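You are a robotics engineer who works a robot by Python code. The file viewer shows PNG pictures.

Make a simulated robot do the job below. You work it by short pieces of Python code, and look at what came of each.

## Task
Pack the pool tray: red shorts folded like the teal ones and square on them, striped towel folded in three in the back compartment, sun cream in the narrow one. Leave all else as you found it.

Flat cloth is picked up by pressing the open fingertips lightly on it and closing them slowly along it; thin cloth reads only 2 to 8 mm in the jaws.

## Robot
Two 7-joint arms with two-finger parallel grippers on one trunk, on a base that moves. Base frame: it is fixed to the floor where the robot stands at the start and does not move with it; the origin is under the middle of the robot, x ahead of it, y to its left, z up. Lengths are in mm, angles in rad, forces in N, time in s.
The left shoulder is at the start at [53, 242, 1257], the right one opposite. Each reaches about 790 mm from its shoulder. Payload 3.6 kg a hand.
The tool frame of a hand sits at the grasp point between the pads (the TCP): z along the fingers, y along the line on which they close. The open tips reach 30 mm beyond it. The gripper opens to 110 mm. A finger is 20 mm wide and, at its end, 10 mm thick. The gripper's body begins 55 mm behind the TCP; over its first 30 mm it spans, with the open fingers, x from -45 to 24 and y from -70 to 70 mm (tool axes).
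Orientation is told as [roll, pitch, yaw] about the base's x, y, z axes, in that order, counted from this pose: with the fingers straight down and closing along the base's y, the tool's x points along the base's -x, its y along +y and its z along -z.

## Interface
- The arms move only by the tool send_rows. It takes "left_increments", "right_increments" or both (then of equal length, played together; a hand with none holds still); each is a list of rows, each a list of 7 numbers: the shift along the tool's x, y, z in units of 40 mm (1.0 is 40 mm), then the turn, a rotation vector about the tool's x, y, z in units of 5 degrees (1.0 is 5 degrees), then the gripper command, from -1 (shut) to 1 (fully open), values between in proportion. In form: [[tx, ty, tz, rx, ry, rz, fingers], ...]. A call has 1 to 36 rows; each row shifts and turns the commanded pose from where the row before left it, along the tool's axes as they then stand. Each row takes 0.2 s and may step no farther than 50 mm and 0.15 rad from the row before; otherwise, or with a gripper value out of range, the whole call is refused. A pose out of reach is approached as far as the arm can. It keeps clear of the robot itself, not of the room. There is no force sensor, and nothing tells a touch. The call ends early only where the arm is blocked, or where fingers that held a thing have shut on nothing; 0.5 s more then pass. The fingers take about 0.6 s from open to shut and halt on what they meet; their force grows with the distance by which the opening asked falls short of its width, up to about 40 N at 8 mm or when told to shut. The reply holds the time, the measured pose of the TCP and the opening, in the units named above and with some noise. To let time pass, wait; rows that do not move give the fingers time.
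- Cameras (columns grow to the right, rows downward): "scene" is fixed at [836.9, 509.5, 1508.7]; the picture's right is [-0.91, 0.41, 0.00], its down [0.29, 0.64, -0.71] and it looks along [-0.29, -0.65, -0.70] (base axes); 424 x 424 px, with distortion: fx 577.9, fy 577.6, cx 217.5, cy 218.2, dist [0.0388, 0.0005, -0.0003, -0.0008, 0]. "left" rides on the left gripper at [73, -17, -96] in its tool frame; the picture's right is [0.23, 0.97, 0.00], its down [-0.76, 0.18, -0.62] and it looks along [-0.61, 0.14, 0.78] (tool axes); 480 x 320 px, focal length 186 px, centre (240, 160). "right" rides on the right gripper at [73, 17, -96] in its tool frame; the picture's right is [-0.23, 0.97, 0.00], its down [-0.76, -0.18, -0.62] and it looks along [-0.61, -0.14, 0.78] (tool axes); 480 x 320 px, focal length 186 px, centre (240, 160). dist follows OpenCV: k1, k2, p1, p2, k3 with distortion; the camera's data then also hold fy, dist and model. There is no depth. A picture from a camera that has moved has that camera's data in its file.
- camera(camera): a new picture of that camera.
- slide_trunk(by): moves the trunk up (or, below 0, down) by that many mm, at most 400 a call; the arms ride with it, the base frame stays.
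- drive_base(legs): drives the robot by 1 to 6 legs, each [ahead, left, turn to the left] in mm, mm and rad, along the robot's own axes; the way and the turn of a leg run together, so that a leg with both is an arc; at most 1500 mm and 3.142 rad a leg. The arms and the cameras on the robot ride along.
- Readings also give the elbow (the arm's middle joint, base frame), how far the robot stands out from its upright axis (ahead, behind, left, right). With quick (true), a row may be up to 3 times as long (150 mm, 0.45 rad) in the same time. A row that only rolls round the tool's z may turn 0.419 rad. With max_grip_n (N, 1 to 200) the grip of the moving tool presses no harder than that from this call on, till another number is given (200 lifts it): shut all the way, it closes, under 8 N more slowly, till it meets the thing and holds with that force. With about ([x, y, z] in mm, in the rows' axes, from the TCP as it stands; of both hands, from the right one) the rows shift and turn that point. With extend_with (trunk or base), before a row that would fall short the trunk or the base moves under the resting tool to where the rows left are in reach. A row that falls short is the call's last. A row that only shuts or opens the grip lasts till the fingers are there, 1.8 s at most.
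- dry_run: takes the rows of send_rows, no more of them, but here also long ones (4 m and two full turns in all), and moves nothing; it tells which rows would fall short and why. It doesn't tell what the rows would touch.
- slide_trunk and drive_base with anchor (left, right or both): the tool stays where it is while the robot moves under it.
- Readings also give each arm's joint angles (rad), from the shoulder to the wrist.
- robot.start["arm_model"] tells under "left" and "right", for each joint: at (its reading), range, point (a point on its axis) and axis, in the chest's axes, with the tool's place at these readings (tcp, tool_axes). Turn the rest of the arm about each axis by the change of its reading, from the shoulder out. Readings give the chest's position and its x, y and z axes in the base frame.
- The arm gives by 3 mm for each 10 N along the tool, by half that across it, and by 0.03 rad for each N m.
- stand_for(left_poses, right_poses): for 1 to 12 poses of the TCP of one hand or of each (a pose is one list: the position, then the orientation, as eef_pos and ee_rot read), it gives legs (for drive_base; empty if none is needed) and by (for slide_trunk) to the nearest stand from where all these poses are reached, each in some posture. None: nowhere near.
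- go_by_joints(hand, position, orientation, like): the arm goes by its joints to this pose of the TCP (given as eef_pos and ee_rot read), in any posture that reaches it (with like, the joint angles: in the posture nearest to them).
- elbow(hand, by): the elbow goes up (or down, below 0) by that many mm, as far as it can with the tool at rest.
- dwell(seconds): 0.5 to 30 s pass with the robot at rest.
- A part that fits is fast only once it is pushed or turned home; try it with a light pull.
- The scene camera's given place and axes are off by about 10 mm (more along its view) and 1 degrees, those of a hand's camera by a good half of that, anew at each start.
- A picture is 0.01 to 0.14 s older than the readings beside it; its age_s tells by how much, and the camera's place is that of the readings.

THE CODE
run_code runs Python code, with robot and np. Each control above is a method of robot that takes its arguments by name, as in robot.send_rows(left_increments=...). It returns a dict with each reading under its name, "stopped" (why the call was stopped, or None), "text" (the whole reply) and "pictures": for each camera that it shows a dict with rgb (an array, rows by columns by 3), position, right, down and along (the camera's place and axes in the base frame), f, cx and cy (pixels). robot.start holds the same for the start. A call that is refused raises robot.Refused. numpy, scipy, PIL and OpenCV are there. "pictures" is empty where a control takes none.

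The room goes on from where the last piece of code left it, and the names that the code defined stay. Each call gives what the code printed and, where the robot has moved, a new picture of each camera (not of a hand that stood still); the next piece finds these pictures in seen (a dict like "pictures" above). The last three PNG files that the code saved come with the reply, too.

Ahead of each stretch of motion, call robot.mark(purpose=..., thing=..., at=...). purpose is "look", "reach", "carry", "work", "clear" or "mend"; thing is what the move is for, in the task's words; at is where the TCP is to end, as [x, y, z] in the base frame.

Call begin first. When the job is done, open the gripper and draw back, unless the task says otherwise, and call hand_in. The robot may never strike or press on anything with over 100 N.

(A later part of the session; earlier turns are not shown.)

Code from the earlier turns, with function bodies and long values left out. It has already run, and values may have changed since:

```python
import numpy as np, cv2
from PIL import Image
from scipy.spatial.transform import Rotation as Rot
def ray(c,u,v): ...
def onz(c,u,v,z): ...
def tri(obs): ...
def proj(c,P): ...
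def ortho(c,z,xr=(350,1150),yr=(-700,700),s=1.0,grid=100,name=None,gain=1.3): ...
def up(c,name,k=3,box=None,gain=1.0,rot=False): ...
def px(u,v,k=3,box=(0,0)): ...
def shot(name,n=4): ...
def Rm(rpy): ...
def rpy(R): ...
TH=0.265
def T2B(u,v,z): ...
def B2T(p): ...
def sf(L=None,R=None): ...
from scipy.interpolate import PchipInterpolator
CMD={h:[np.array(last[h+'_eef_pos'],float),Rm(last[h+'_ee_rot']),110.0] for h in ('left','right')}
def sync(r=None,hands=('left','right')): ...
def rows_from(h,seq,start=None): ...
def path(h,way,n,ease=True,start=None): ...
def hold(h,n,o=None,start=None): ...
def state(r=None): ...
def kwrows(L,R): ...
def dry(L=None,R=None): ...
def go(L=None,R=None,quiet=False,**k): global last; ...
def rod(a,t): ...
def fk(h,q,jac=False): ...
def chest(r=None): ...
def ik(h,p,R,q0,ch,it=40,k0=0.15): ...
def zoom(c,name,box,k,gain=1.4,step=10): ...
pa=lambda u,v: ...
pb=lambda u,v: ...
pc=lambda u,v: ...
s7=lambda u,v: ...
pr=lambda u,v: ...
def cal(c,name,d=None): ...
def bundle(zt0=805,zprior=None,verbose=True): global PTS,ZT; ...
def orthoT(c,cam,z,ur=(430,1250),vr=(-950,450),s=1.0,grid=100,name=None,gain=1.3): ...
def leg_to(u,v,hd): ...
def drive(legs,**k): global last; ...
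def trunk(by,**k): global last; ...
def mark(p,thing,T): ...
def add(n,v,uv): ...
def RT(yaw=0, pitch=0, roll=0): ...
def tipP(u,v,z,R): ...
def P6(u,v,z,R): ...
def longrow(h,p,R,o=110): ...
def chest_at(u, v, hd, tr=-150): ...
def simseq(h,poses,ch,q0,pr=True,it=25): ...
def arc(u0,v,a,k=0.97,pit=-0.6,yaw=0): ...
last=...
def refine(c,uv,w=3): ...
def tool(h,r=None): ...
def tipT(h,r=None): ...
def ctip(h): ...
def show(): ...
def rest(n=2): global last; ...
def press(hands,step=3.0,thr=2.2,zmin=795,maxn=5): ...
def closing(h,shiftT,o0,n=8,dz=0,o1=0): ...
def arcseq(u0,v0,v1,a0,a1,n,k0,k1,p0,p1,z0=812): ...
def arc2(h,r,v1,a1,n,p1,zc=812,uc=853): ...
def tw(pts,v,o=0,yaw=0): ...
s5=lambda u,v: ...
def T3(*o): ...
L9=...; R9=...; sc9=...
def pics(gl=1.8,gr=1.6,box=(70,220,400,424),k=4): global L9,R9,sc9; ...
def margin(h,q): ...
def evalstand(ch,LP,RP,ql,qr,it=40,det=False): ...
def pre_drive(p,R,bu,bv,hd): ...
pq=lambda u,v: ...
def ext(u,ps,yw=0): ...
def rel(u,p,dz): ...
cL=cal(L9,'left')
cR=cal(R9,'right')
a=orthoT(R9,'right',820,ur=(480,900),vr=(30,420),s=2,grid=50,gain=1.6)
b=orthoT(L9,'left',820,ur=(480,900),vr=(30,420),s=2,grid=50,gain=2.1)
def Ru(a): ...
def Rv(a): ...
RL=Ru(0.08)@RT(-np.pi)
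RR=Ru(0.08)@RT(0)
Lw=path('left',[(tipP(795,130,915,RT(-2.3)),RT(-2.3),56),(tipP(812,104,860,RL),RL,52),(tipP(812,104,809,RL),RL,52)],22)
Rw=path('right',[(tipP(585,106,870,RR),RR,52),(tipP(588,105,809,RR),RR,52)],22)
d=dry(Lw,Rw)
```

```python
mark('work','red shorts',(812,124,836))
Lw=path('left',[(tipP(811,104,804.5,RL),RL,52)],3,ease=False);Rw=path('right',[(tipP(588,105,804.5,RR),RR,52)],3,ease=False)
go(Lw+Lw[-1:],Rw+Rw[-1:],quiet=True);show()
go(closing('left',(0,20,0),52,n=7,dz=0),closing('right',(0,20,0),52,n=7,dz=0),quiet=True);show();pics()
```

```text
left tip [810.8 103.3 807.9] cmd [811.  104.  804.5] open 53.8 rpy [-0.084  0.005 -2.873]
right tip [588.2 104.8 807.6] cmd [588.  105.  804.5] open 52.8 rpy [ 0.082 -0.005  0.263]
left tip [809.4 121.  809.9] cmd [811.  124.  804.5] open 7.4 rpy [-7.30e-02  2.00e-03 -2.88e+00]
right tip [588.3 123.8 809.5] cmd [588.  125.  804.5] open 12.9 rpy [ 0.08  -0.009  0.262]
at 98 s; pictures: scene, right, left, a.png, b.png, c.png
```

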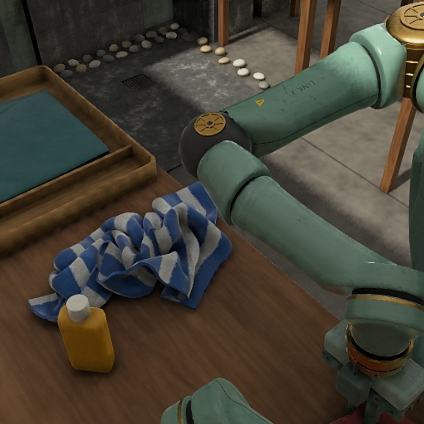

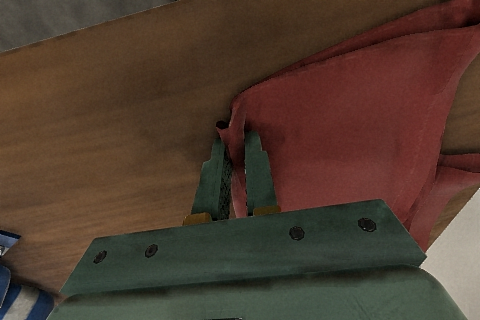

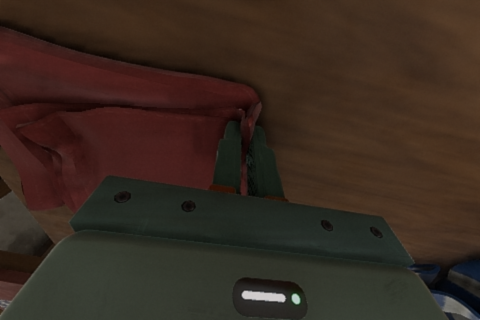

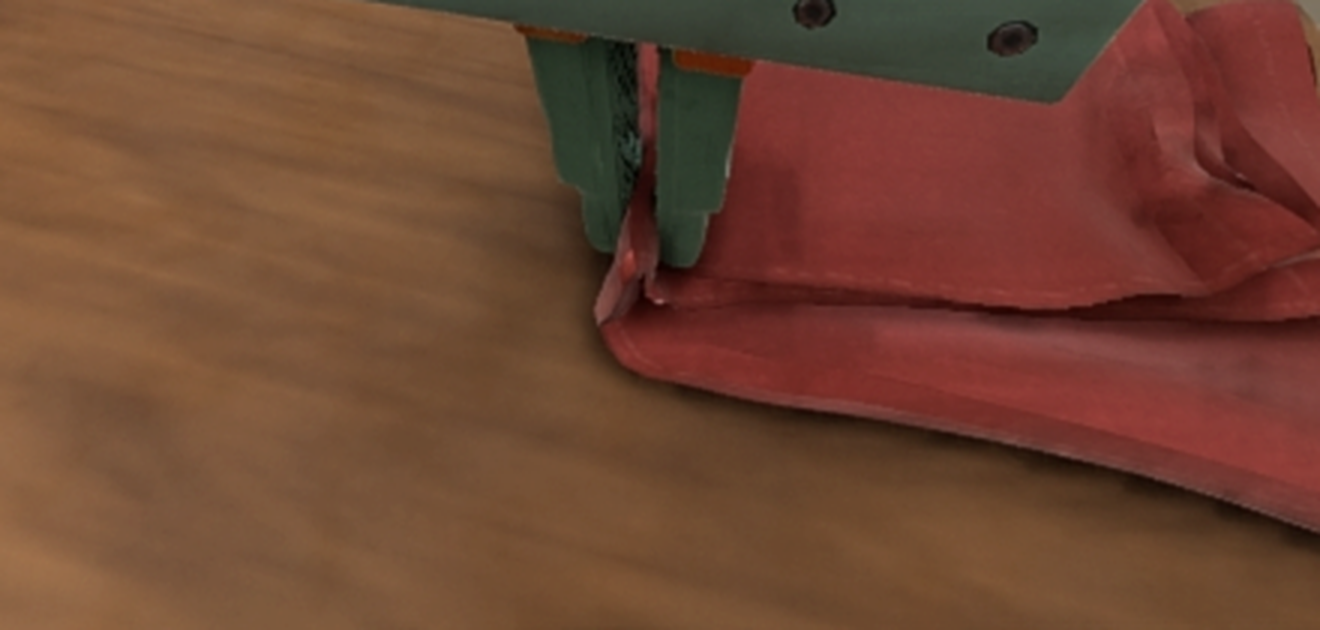

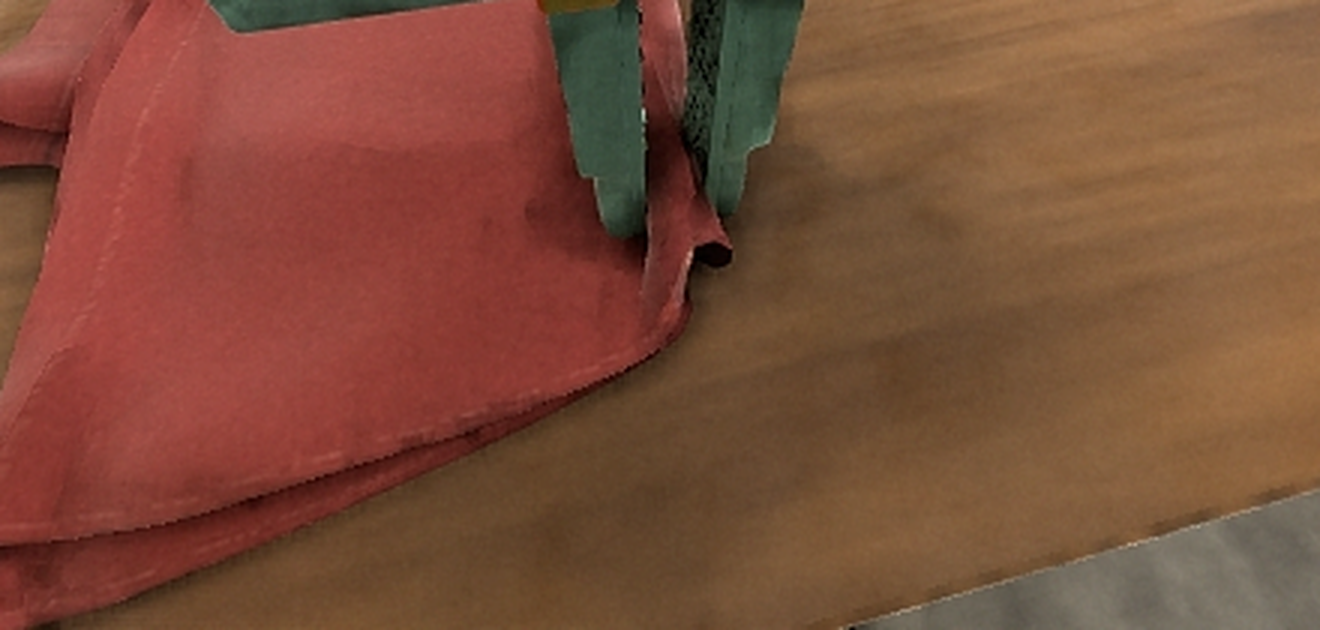

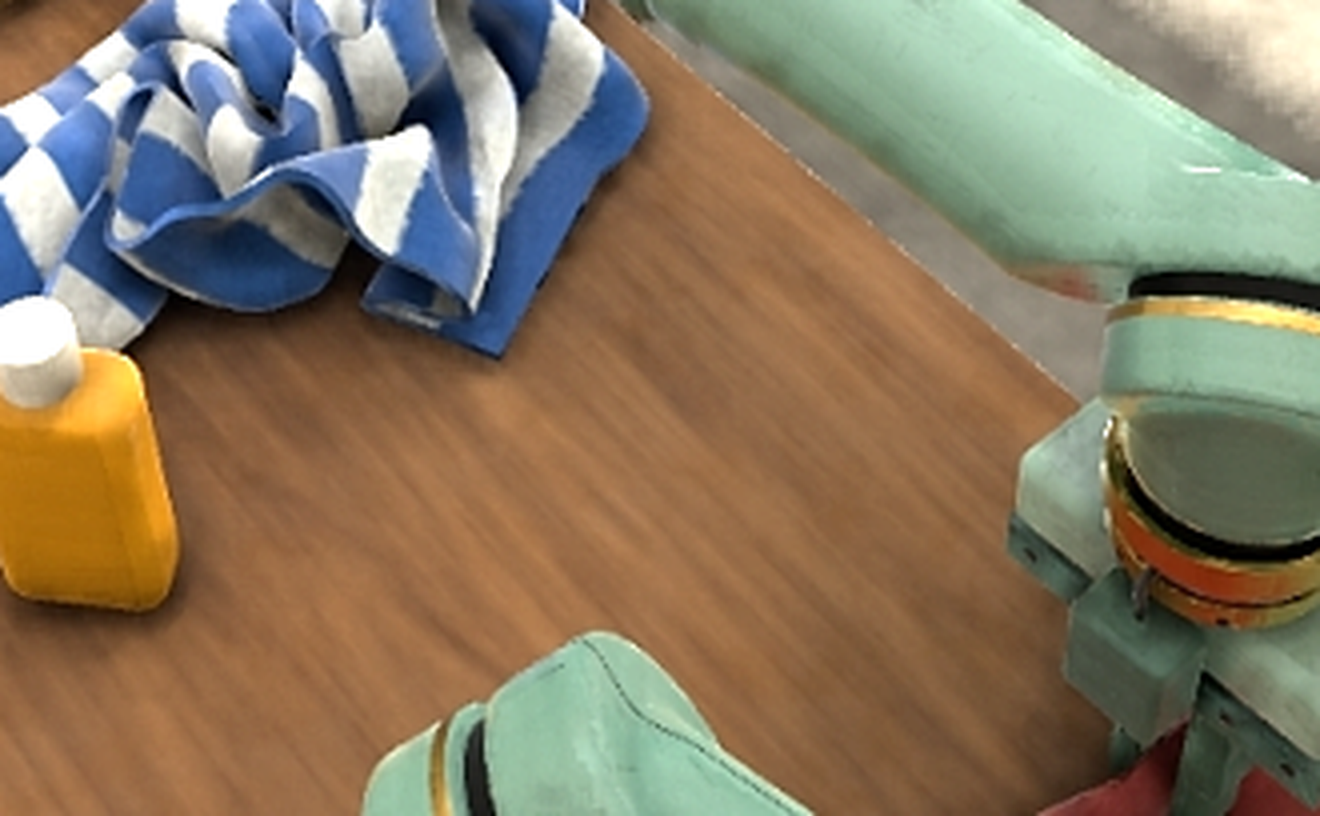

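```python
mark('carry','red shorts',(811,122,990))
trunk(150)
for h in CMD:CMD[h][2]=0
show();pics()
```

```text
left T [811.8 120.6 983.6] rpy [-7.300e-02  2.000e-03 -2.878e+00] open 6.8 | cmd-meas [0. 0. 0.] q [ 1.31  0.16 -1.16  1.02  1.79 -2.14 -1.42] elb [ 630.  333. 1159.]
right T [588.7 122.2 984.6] rpy [0.08  0.    0.265] open 12.5 | cmd-meas [0. 0. 0.] q [ 1.74  0.08 -1.9   1.79  1.97 -1.36  1.86] elb [ 532. -161. 1269.]
base T [230.4 151.9] 0.039 chest [ 263.  144. 1257.] [0.9948, 0.0401, -0.0931] t 100.2 stopped None [670.0, 320.0, 340.0, 310.0] [-371.0, 392.0]
left tip [811.9 122.8 953.7] cmd [811.9 122.8 953.7] open 6.8 rpy [-7.300e-02  2.000e-03 -2.878e+00]
right tip [588.7 124.6 954.7] cmd [588.7 124.6 954.7] open 12.5 rpy [0.08  0.    0.265]
at 100 s; pictures: scene, right, left, a.png, b.png, c.png
```

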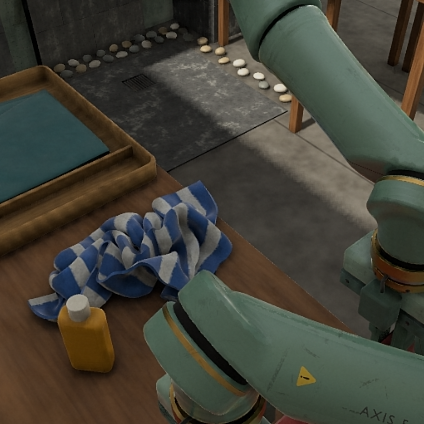

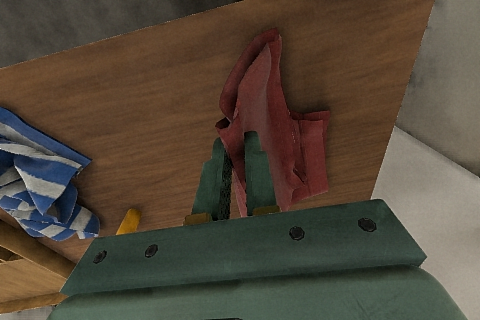

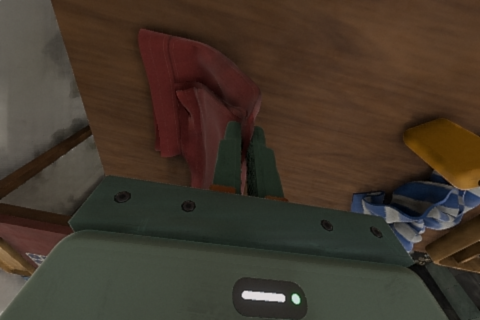

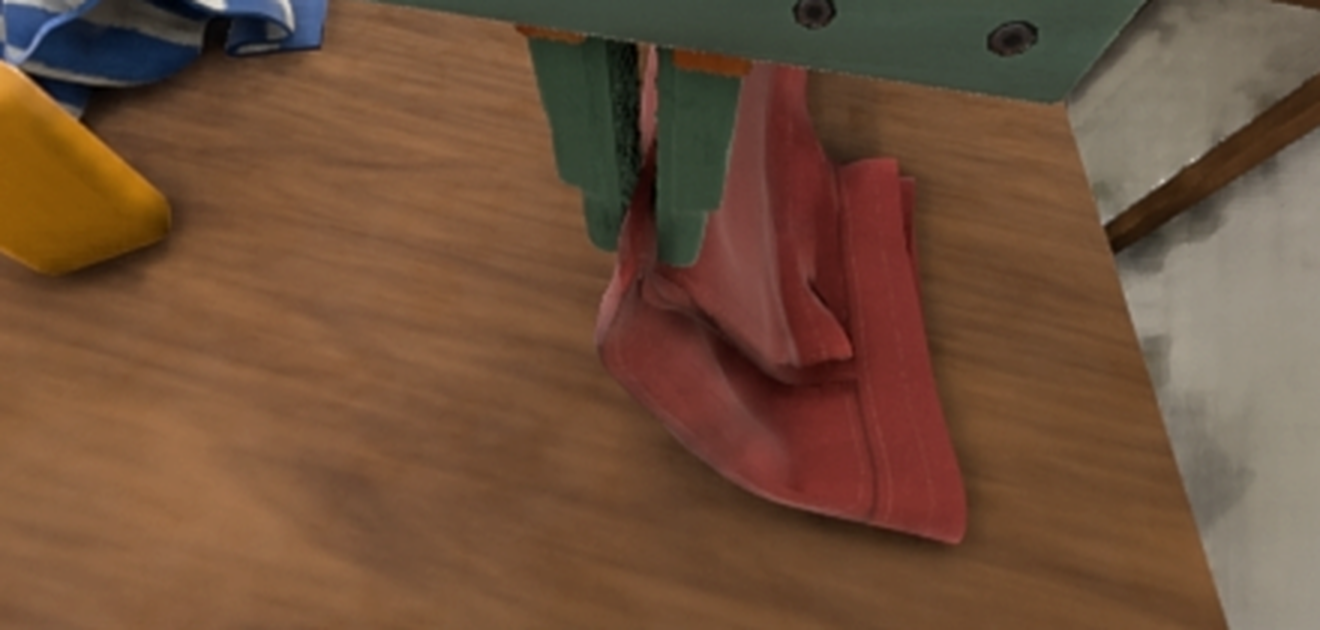

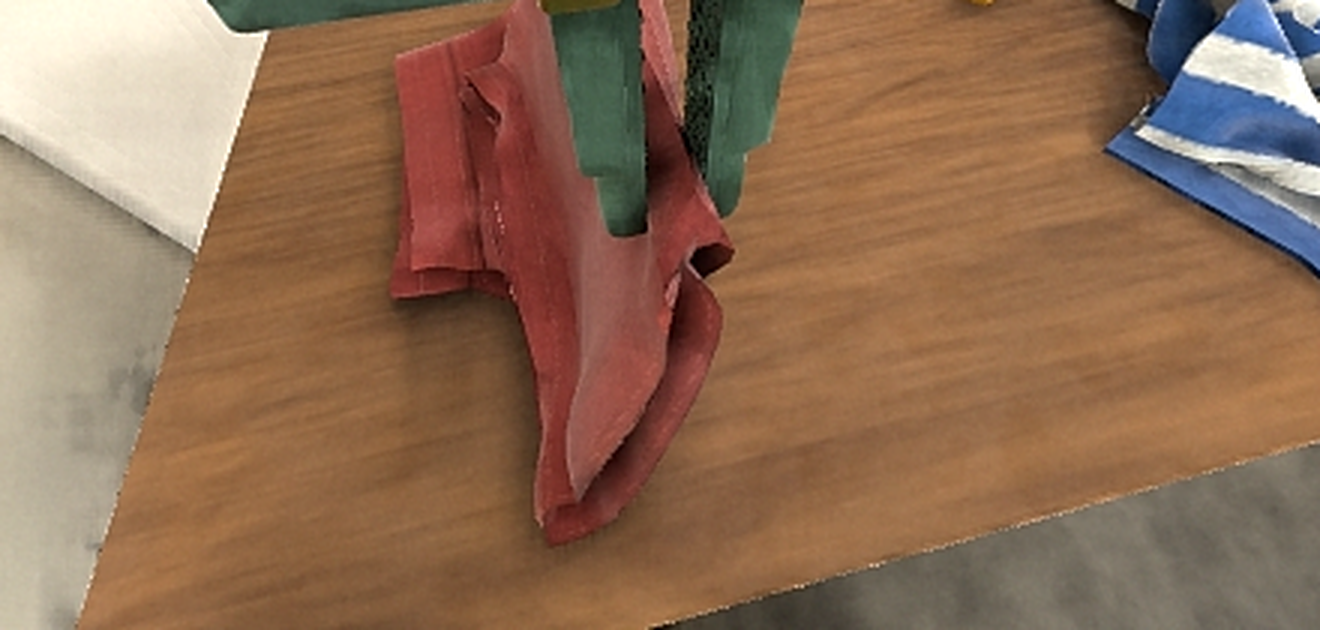

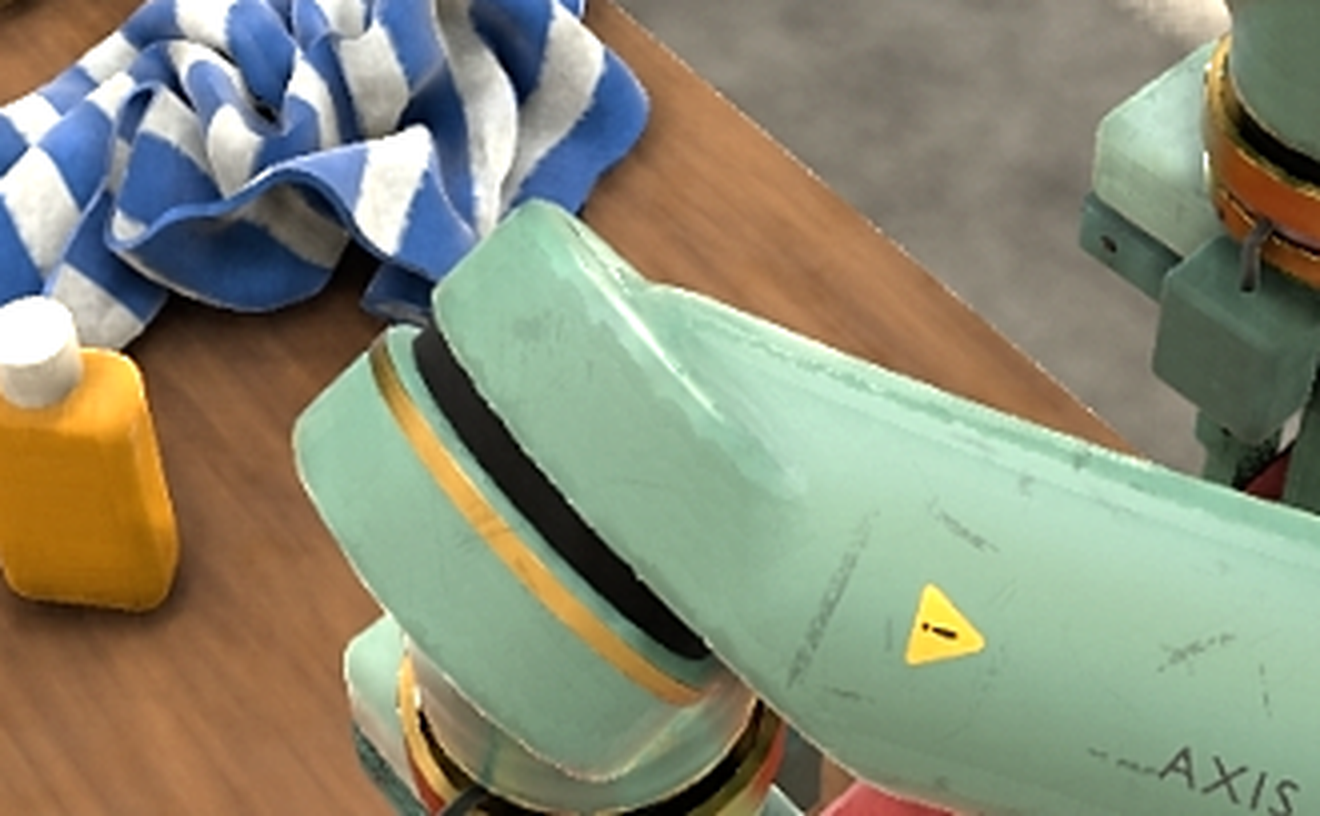

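```python
def Rz(a): return Rot.from_euler('z',a).as_matrix()
def easing(n,a=0.2):
    t=np.arange(1,n+1)/n;v=1/(1-a)
    return np.clip(np.where(t<a,v*t*t/(2*a),np.where(t>1-a,1-v*(1-t)**2/(2*a),v*(t-a/2))),0,1)
def pair(keys,n,yl,yr,o=0,tt=None):
    """keys: rows of (u,v,z,phi,sep,lean); phi = heading of the right->left line minus 90deg; lean>0: fingers point forward"""
    K=np.array(keys,float);d=np.maximum(np.linalg.norm(np.diff(K[:,:3],axis=0),axis=1),250*np.abs(np.diff(K[:,[3,5]],axis=0)).max(1));d=np.maximum(d,1)
    s=np.r_[0,np.cumsum(d)];s/=s[-1];V=PchipInterpolator(s,K)(easing(n) if tt is None else tt);L=[];R=[]
    for u,v,z,ph,sep,ln in V:
        e=np.array([-np.sin(ph),np.cos(ph)]);Rl=Rot.from_rotvec(-ln*T2B(e[0],e[1],0)).as_matrix()
        for out,sg,yw in ((L,1,yl),(R,-1,yr)):
            Q=Rl@RT(ph+yw);out.append((tipP(u+sg*e[0]*sep/2,v+sg*e[1]*sep/2,z,Q),Q,o))
    return L,R
hd=last['robot x, y, heading'][2]-TH
cu,cv=230.4+465*np.cos(hd),151.9+465*np.sin(hd)
Lw,Rw=pair([(700.3,123.7,954,-np.pi/2,223.2,-0.08),(700,130,1060,-np.pi/2+0.08,223,-0.03),(692,100,1130,-1.0,223,0),(cu,cv,1150,hd,223,0)],22,-np.pi/2,np.pi/2)
print(np.abs(np.array(rows_from('left',Lw))).max(0),np.array(rows_from('left',Lw))[0].round(2),np.array(rows_from('right',Rw))[0].round(2))
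d=dry(Lw,Rw)
if 'every row' in d['text']:
    mark('carry','red shorts',B2T(Lw[-1][0]))
    go(Lw,Rw);show();pics(box=(0,100,424,424),k=3)
```

```text
[0.16670277 0.20523916 0.58615278 0.12829694 0.02413367 1.32618008
 1.        ] [ 0.   -0.04 -0.09  0.06 -0.02 -0.02 -1.  ] [ 0.   -0.   -0.06  0.02  0.   -0.   -1.  ]
every row is in reach
left T [ 708.1  155.  1181.1] rpy [ 0.     0.005 -1.534] open 6.3 | cmd-meas [ 0.1  1.4 -1.1] q [ 1.95  0.49 -1.59  1.66  2.52 -2.06  0.3 ] elb [ 632.  432. 1337.]
right T [ 657.7  -60.4 1181.2] rpy [-0.005  0.002  1.609] open 6.5 | cmd-meas [ 1.1 -0.3 -1.2] q [ 1.86  0.5  -1.46  1.67  2.52 -2.18  0.4 ] elb [ 475. -278. 1315.]
base T [230.4 151.9] 0.039 chest [ 262.  145. 1257.] [0.9949, 0.0401, -0.0922] t 105.6 stopped None [520.0, 320.0, 420.0, 430.0] [-371.0, 392.0]
left tip [ 708.2  155.2 1151.1] cmd [ 708.6  156.4 1150. ] open 6.3 rpy [ 0.     0.005 -1.534]
right tip [ 657.8  -60.4 1151.2] cmd [ 658.6  -61.  1150. ] open 6.5 rpy [-0.005  0.002  1.609]
at 106 s; pictures: scene, right, left, a.png, b.png, c.png
```

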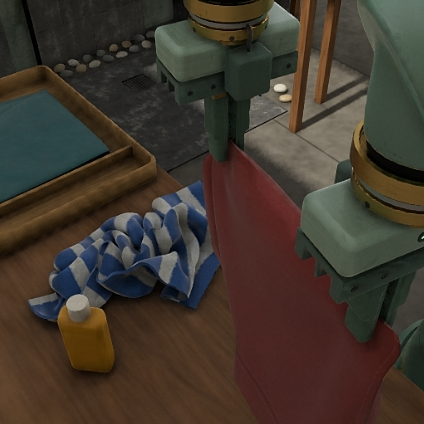

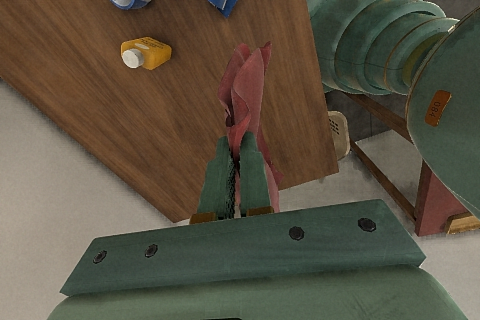

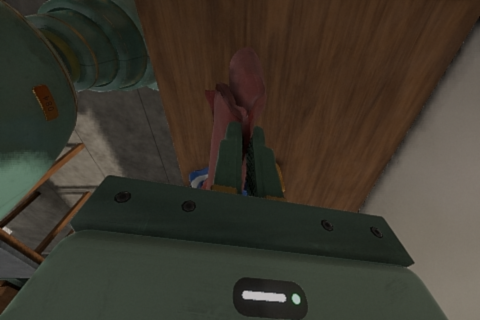

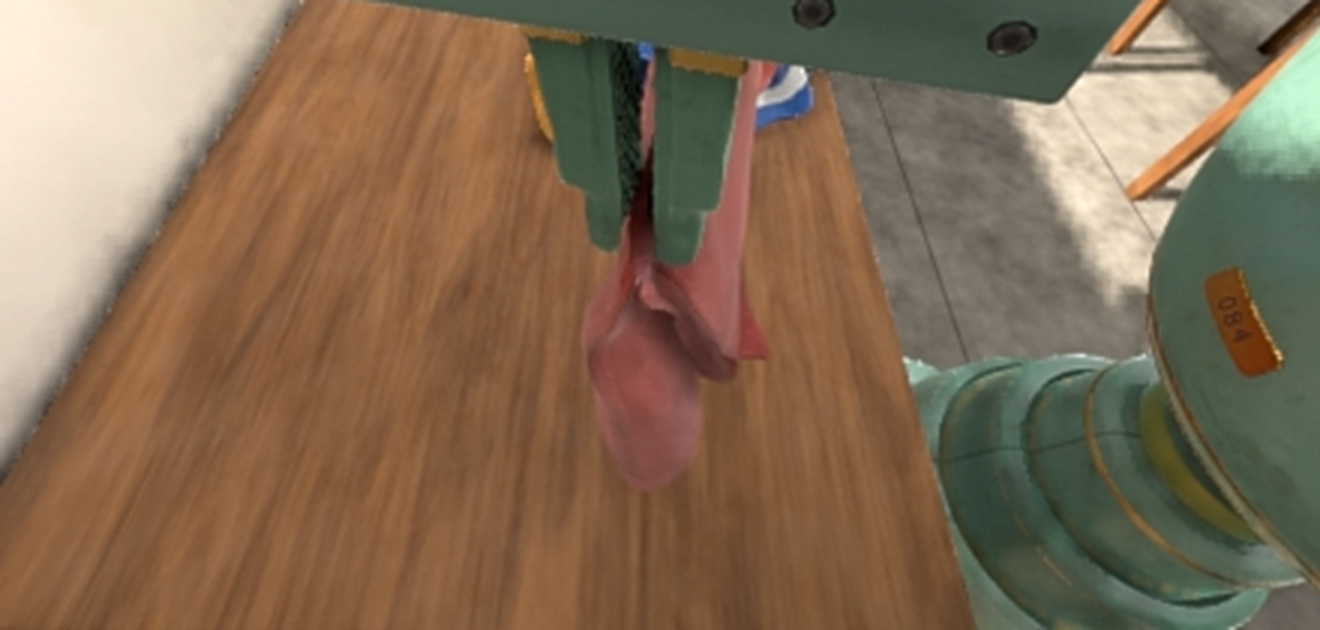

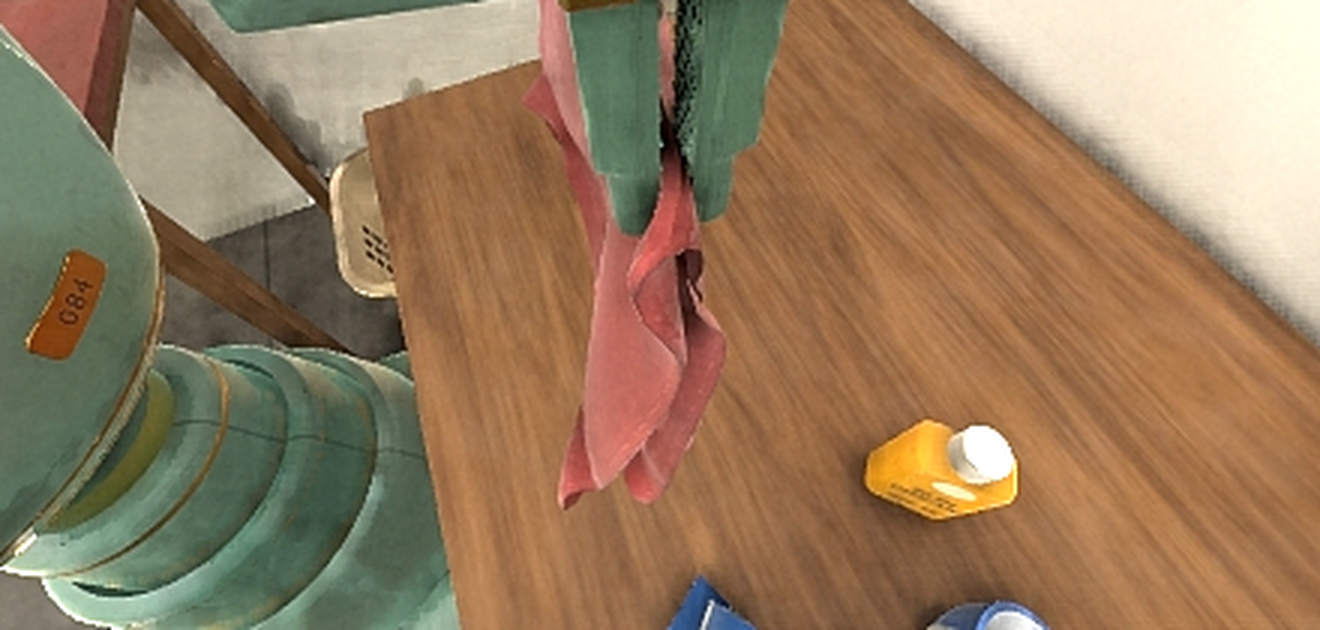

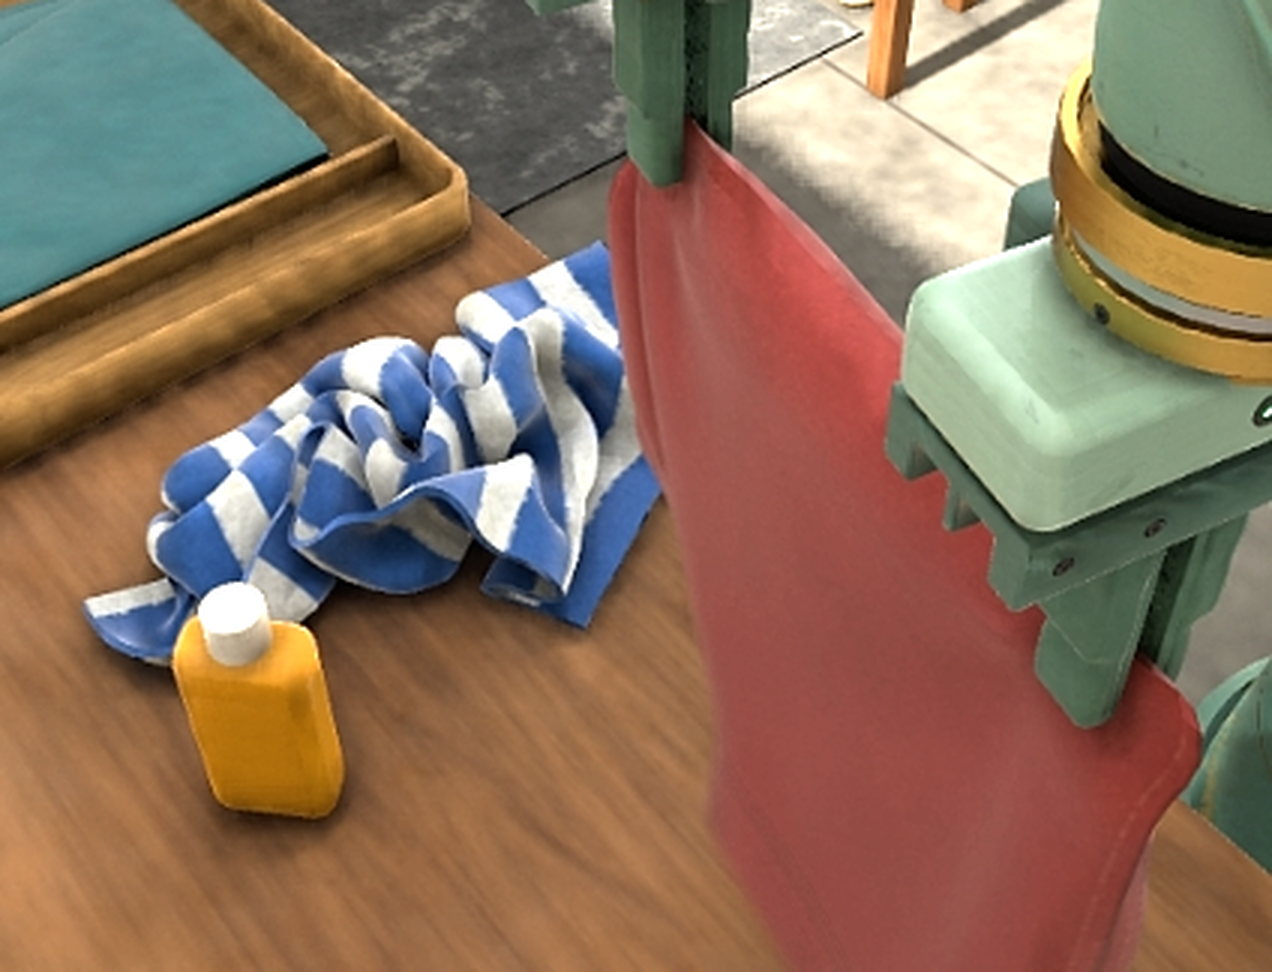

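```python
mark('carry','red shorts',(695,-551,1180))
lg=leg_to(228,-663,TH);print(lg)
drive([lg])
for h in CMD:CMD[h][2]=0
show();pics(box=(0,0,300,260),k=4)
```

```text
[89.6585850929896, -811.7537074858581, 0.226]
left T [ 692.6 -543.5 1181.2] rpy [ 0.     0.003 -1.315] open 6.3 | cmd-meas [0. 0. 0.] q [ 1.95  0.49 -1.59  1.66  2.52 -2.06  0.3 ] elb [ 557. -290. 1337.]
right T [ 689.9 -764.9 1181.3] rpy [-0.003  0.002  1.827] open 6.5 | cmd-meas [0. 0. 0.] q [ 1.86  0.5  -1.46  1.67  2.52 -2.18  0.4 ] elb [  558. -1018.  1315.]
base T [ 227.  -650.3] 0.26 chest [ 259. -651. 1257.] [0.9624, 0.2555, -0.0922] t 111.0 stopped None [520.0, 320.0, 420.0, 430.0] [-371.0, 392.0]
left tip [ 692.6 -543.4 1151.2] cmd [ 692.6 -543.4 1151.2] open 6.3 rpy [ 0.     0.003 -1.315]
right tip [ 690.  -765.  1151.3] cmd [ 690.  -765.  1151.3] open 6.5 rpy [-0.003  0.002  1.827]
at 112 s; pictures: scene, right, left, a.png, b.png, c.png
```

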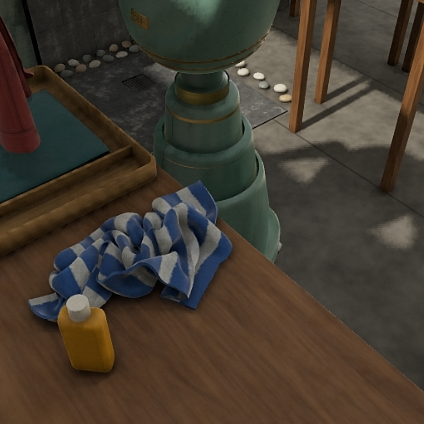

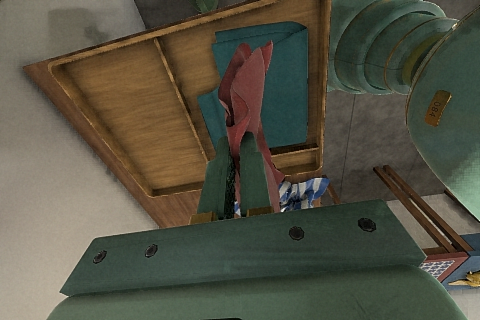

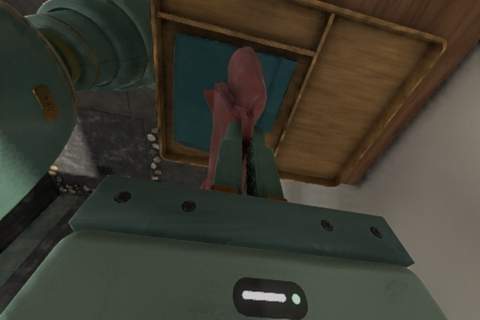

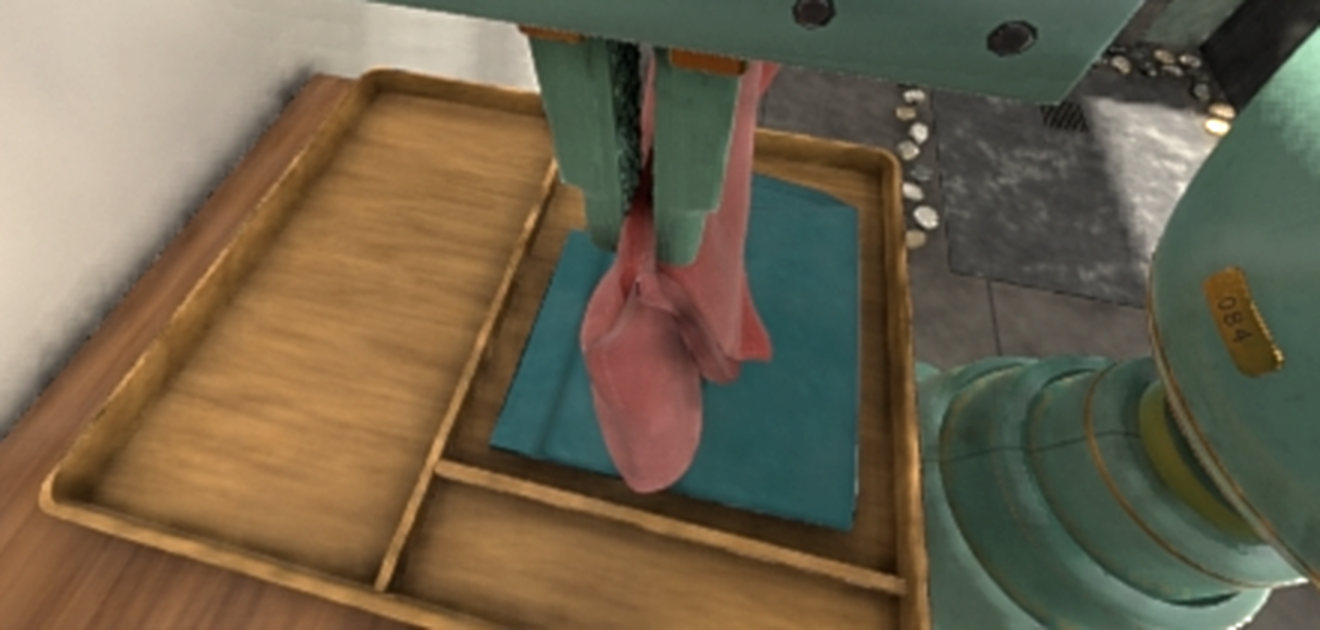

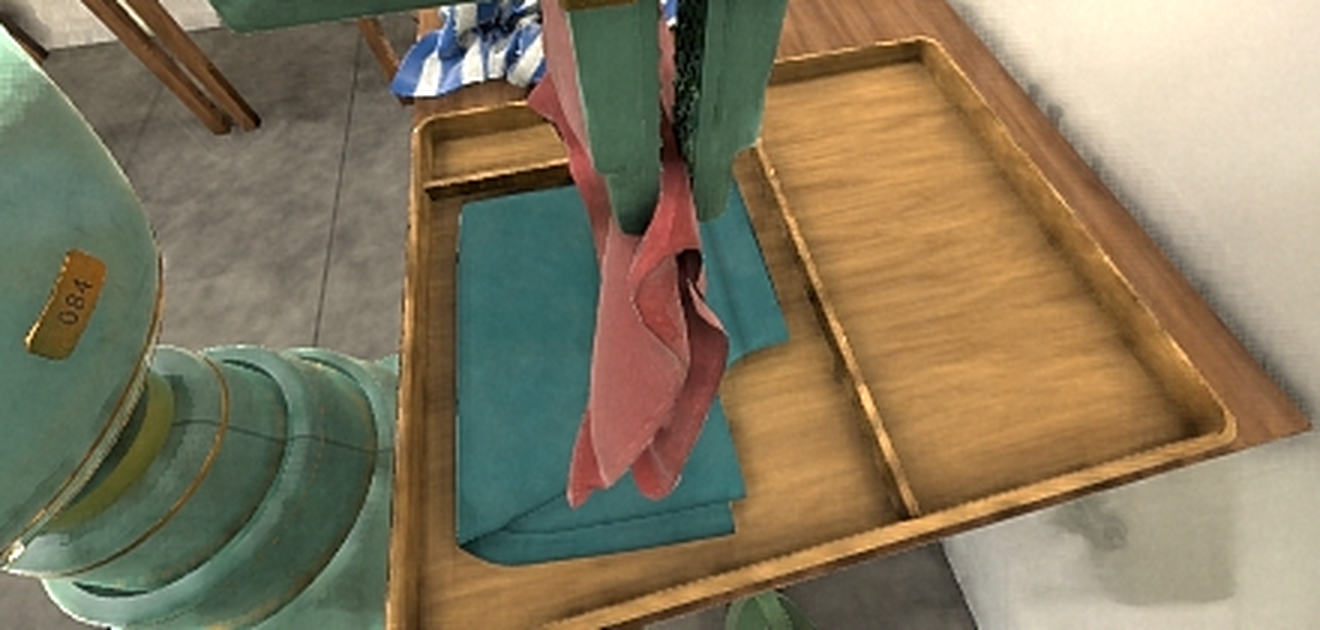

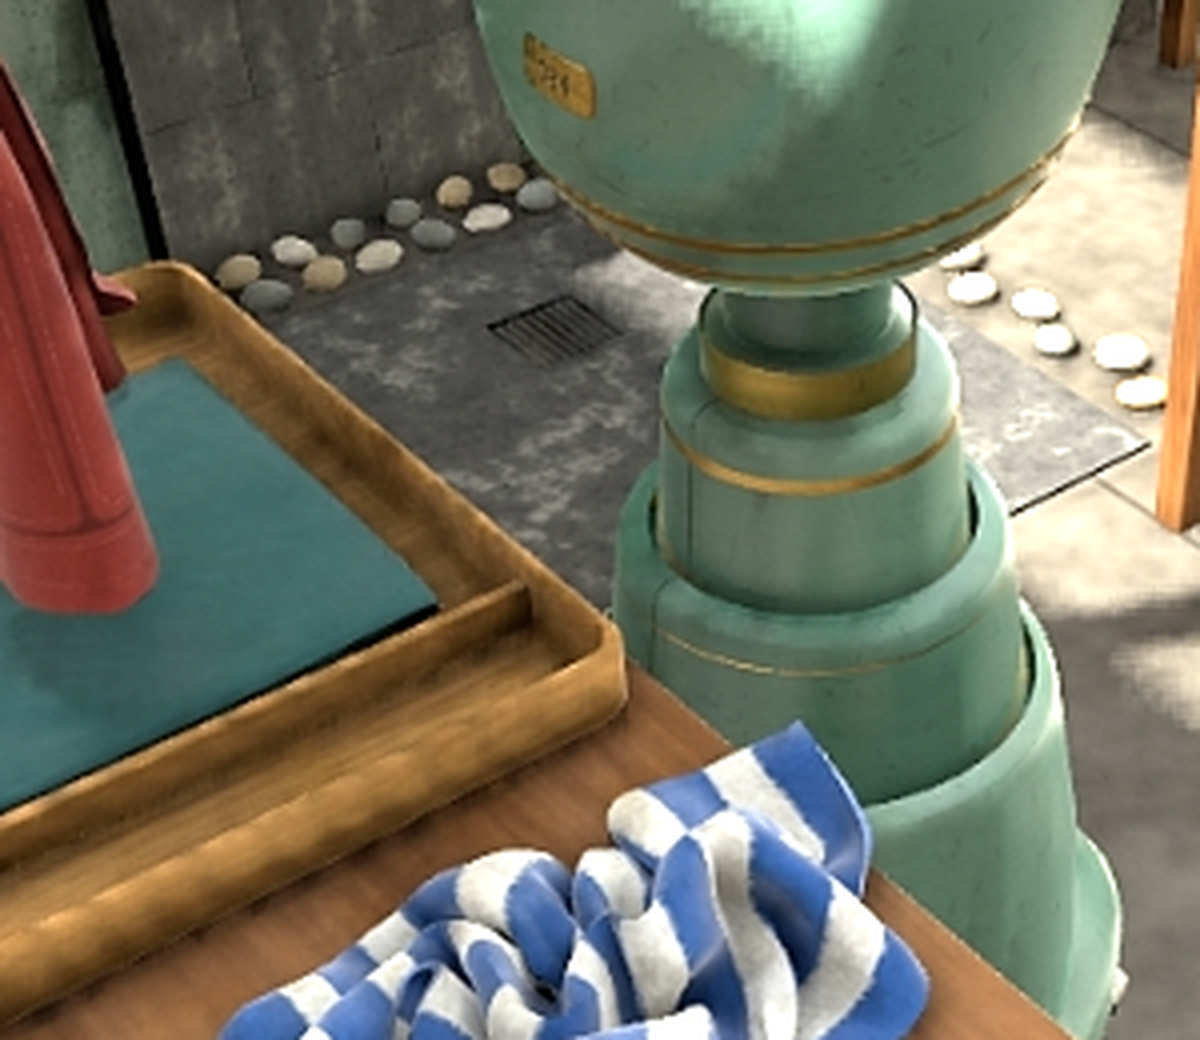

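```python
cL=cal(L9,'left');cR=cal(R9,'right');cs=cal(sc9,'scene');s4=lambda u,v:px(u,v,4)
for n,l,r_ in [('tealNL',(851,528),(462,206)),('tealNR',(857,208),(457,547)),('tealFR',(569,231),(790,342)),('divN',(903,587),(425,188)),('trayFL out',(42,495),(930,40)),('trayFR out',(365,70),(1235,432))]:
    print(n,T3((cL,*pq(*l)),(cR,*pq(*r_))),B2T(onz(cL,*pq(*l),820)).round(),B2T(onz(cR,*pq(*r_),820)).round())
print('tealFL',B2T(onz(cL,*pq(490,444),820)).round(),'hem',B2T(onz(cR,*pq(734,533),815)).round(),B2T(onz(cR,*pq(745,497),817)).round())
print('waist bottom',T3((cL,*pq(645,491)),(cs,*s4(85,612))))
print('hem flare',T3((cL,*pq(772,358)),(cs,*s4(135,298)),(cR,*pq(527,100))))
for uv in [(572,505),(610,487),(655,498)]:
    print([B2T(onz(cR,*pq(*uv),z)).round() for z in (950,980,1010)])
a=orthoT(R9,'right',848,ur=(480,1200),vr=(-900,-390),s=1.4,grid=50,gain=1.6);b=orthoT(L9,'left',848,ur=(480,1200),vr=(-900,-390),s=1.4,grid=50,gain=2.1)
Image.fromarray(np.hstack([a,b])).save('a.png')
```

```text
tealNL (array([ 551.8, -526.5,  824.9]), [0.4, 0.4]) [ 550. -527.  820.] [ 551. -523.  820.]
tealNR (array([ 544. , -796.7,  818.9]), [0.5, 0.5]) [ 545. -796.  820.] [ 544. -797.  820.]
tealFR (array([ 815.9, -715.7,  810.9]), [1.6, 1.6]) [ 815. -711.  820.] [ 811. -718.  820.]
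divN (array([ 519.2, -500.7,  829.4]), [0.4, 0.4]) [ 516. -501.  820.] [ 516. -493.  820.]
trayFL out (array([1098.6, -426. ,  842. ]), [0.4, 0.4]) [1119. -424.  820.] [1121. -404.  820.]
trayFR out (array([1105.3, -857.4,  833.1]), [4.6, 4.6]) [1124. -871.  820.] [1112. -858.  820.]
tealFL [ 817. -523.  820.] hem [ 727. -831.  815.] [ 741. -813.  817.]
waist bottom (array([ 701.8, -512.9,  903.5]), [11.2, 11.2])
hem flare (array([ 638.5, -570.2,  996.6]), [2.2, 0.4, 2.1])
[array([ 634., -807.,  950.]), array([ 637., -811.,  980.]), array([ 640., -815., 1010.])]
[array([ 654., -804.,  950.]), array([ 655., -808.,  980.]), array([ 656., -812., 1010.])]
[array([ 675., -814.,  950.]), array([ 674., -817.,  980.]), array([ 674., -820., 1010.])]
at 112 s; pictures: a.png
```

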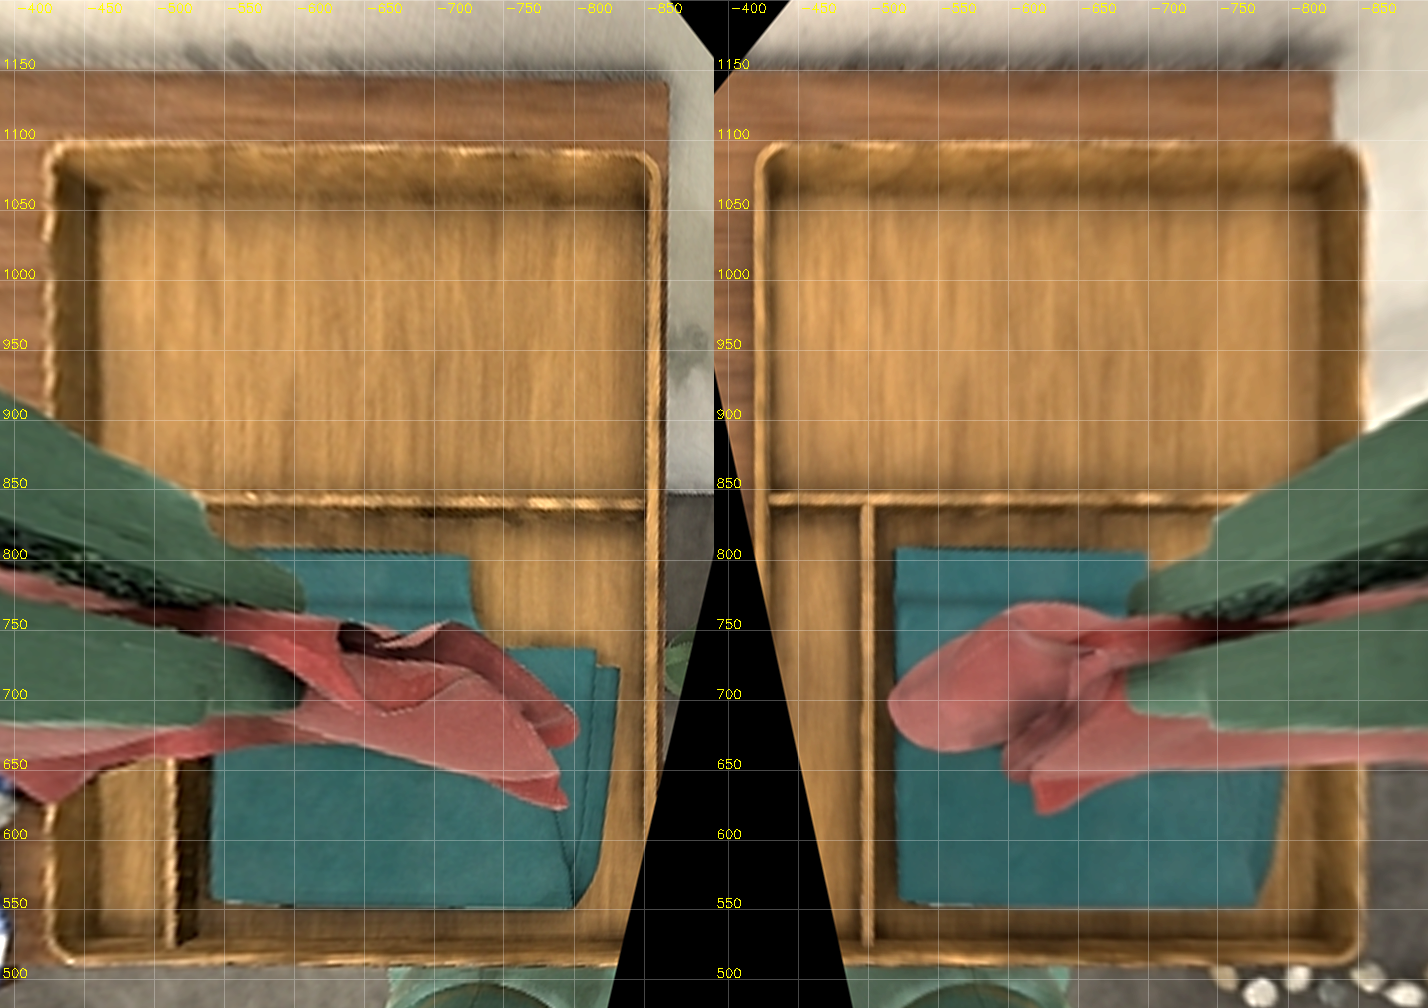

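```python
VC=-666;SEP=222
Lw,Rw=pair([(691.3,-654.2,1151,-0.012,221.7,0),(830,-662,1140,-0.005,SEP,0.25),(920,VC,1100,0,SEP,0.45),(918,VC,1068,0,SEP,0.45),(848,VC,985,0,SEP,0.35),(765,VC,950,0,SEP,0.3)],30,-np.pi/2,np.pi/2)
print(np.abs(np.array(rows_from('left',Lw))).max(0))
d=dry(Lw,Rw)
if 'every row' in d['text']:
    mark('carry','red shorts',B2T(Lw[-1][0]))
    go(Lw,Rw);show();pics(box=(0,0,220,260),k=4)
```

```text
[0.02438072 0.48947986 0.43450073 0.59153259 0.0344194  0.03106579
 1.        ]
every row is in reach
left T [ 755.8 -555.2  978.3] rpy [ 0.302 -0.002 -1.307] open 6.3 | cmd-meas [0.3 0.3 0.4] q [ 1.46  0.46 -1.61  1.63  1.58 -1.62  0.15] elb [ 568. -299. 1197.]
right T [ 756.9 -777.9  979. ] rpy [-0.3   -0.002  1.833] open 6.5 | cmd-meas [-1.   0.7 -0.3] q [ 1.31  0.52 -1.39  1.66  1.54 -1.76  0.1 ] elb [  546. -1024.  1162.]
base T [ 227.  -650.4] 0.26 chest [ 259. -651. 1257.] [0.9624, 0.2555, -0.0923] t 119.3 stopped None [570.0, 320.0, 420.0, 440.0] [-371.0, 392.0]
left tip [ 764.7 -555.3  949.7] cmd [ 765. -555.  950.] open 6.3 rpy [ 0.302 -0.002 -1.307]
right tip [ 765.8 -777.9  950.3] cmd [ 765. -777.  950.] open 6.5 rpy [-0.3   -0.002  1.833]
at 119 s; pictures: scene, right, left, a.png, b.png, c.png
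```

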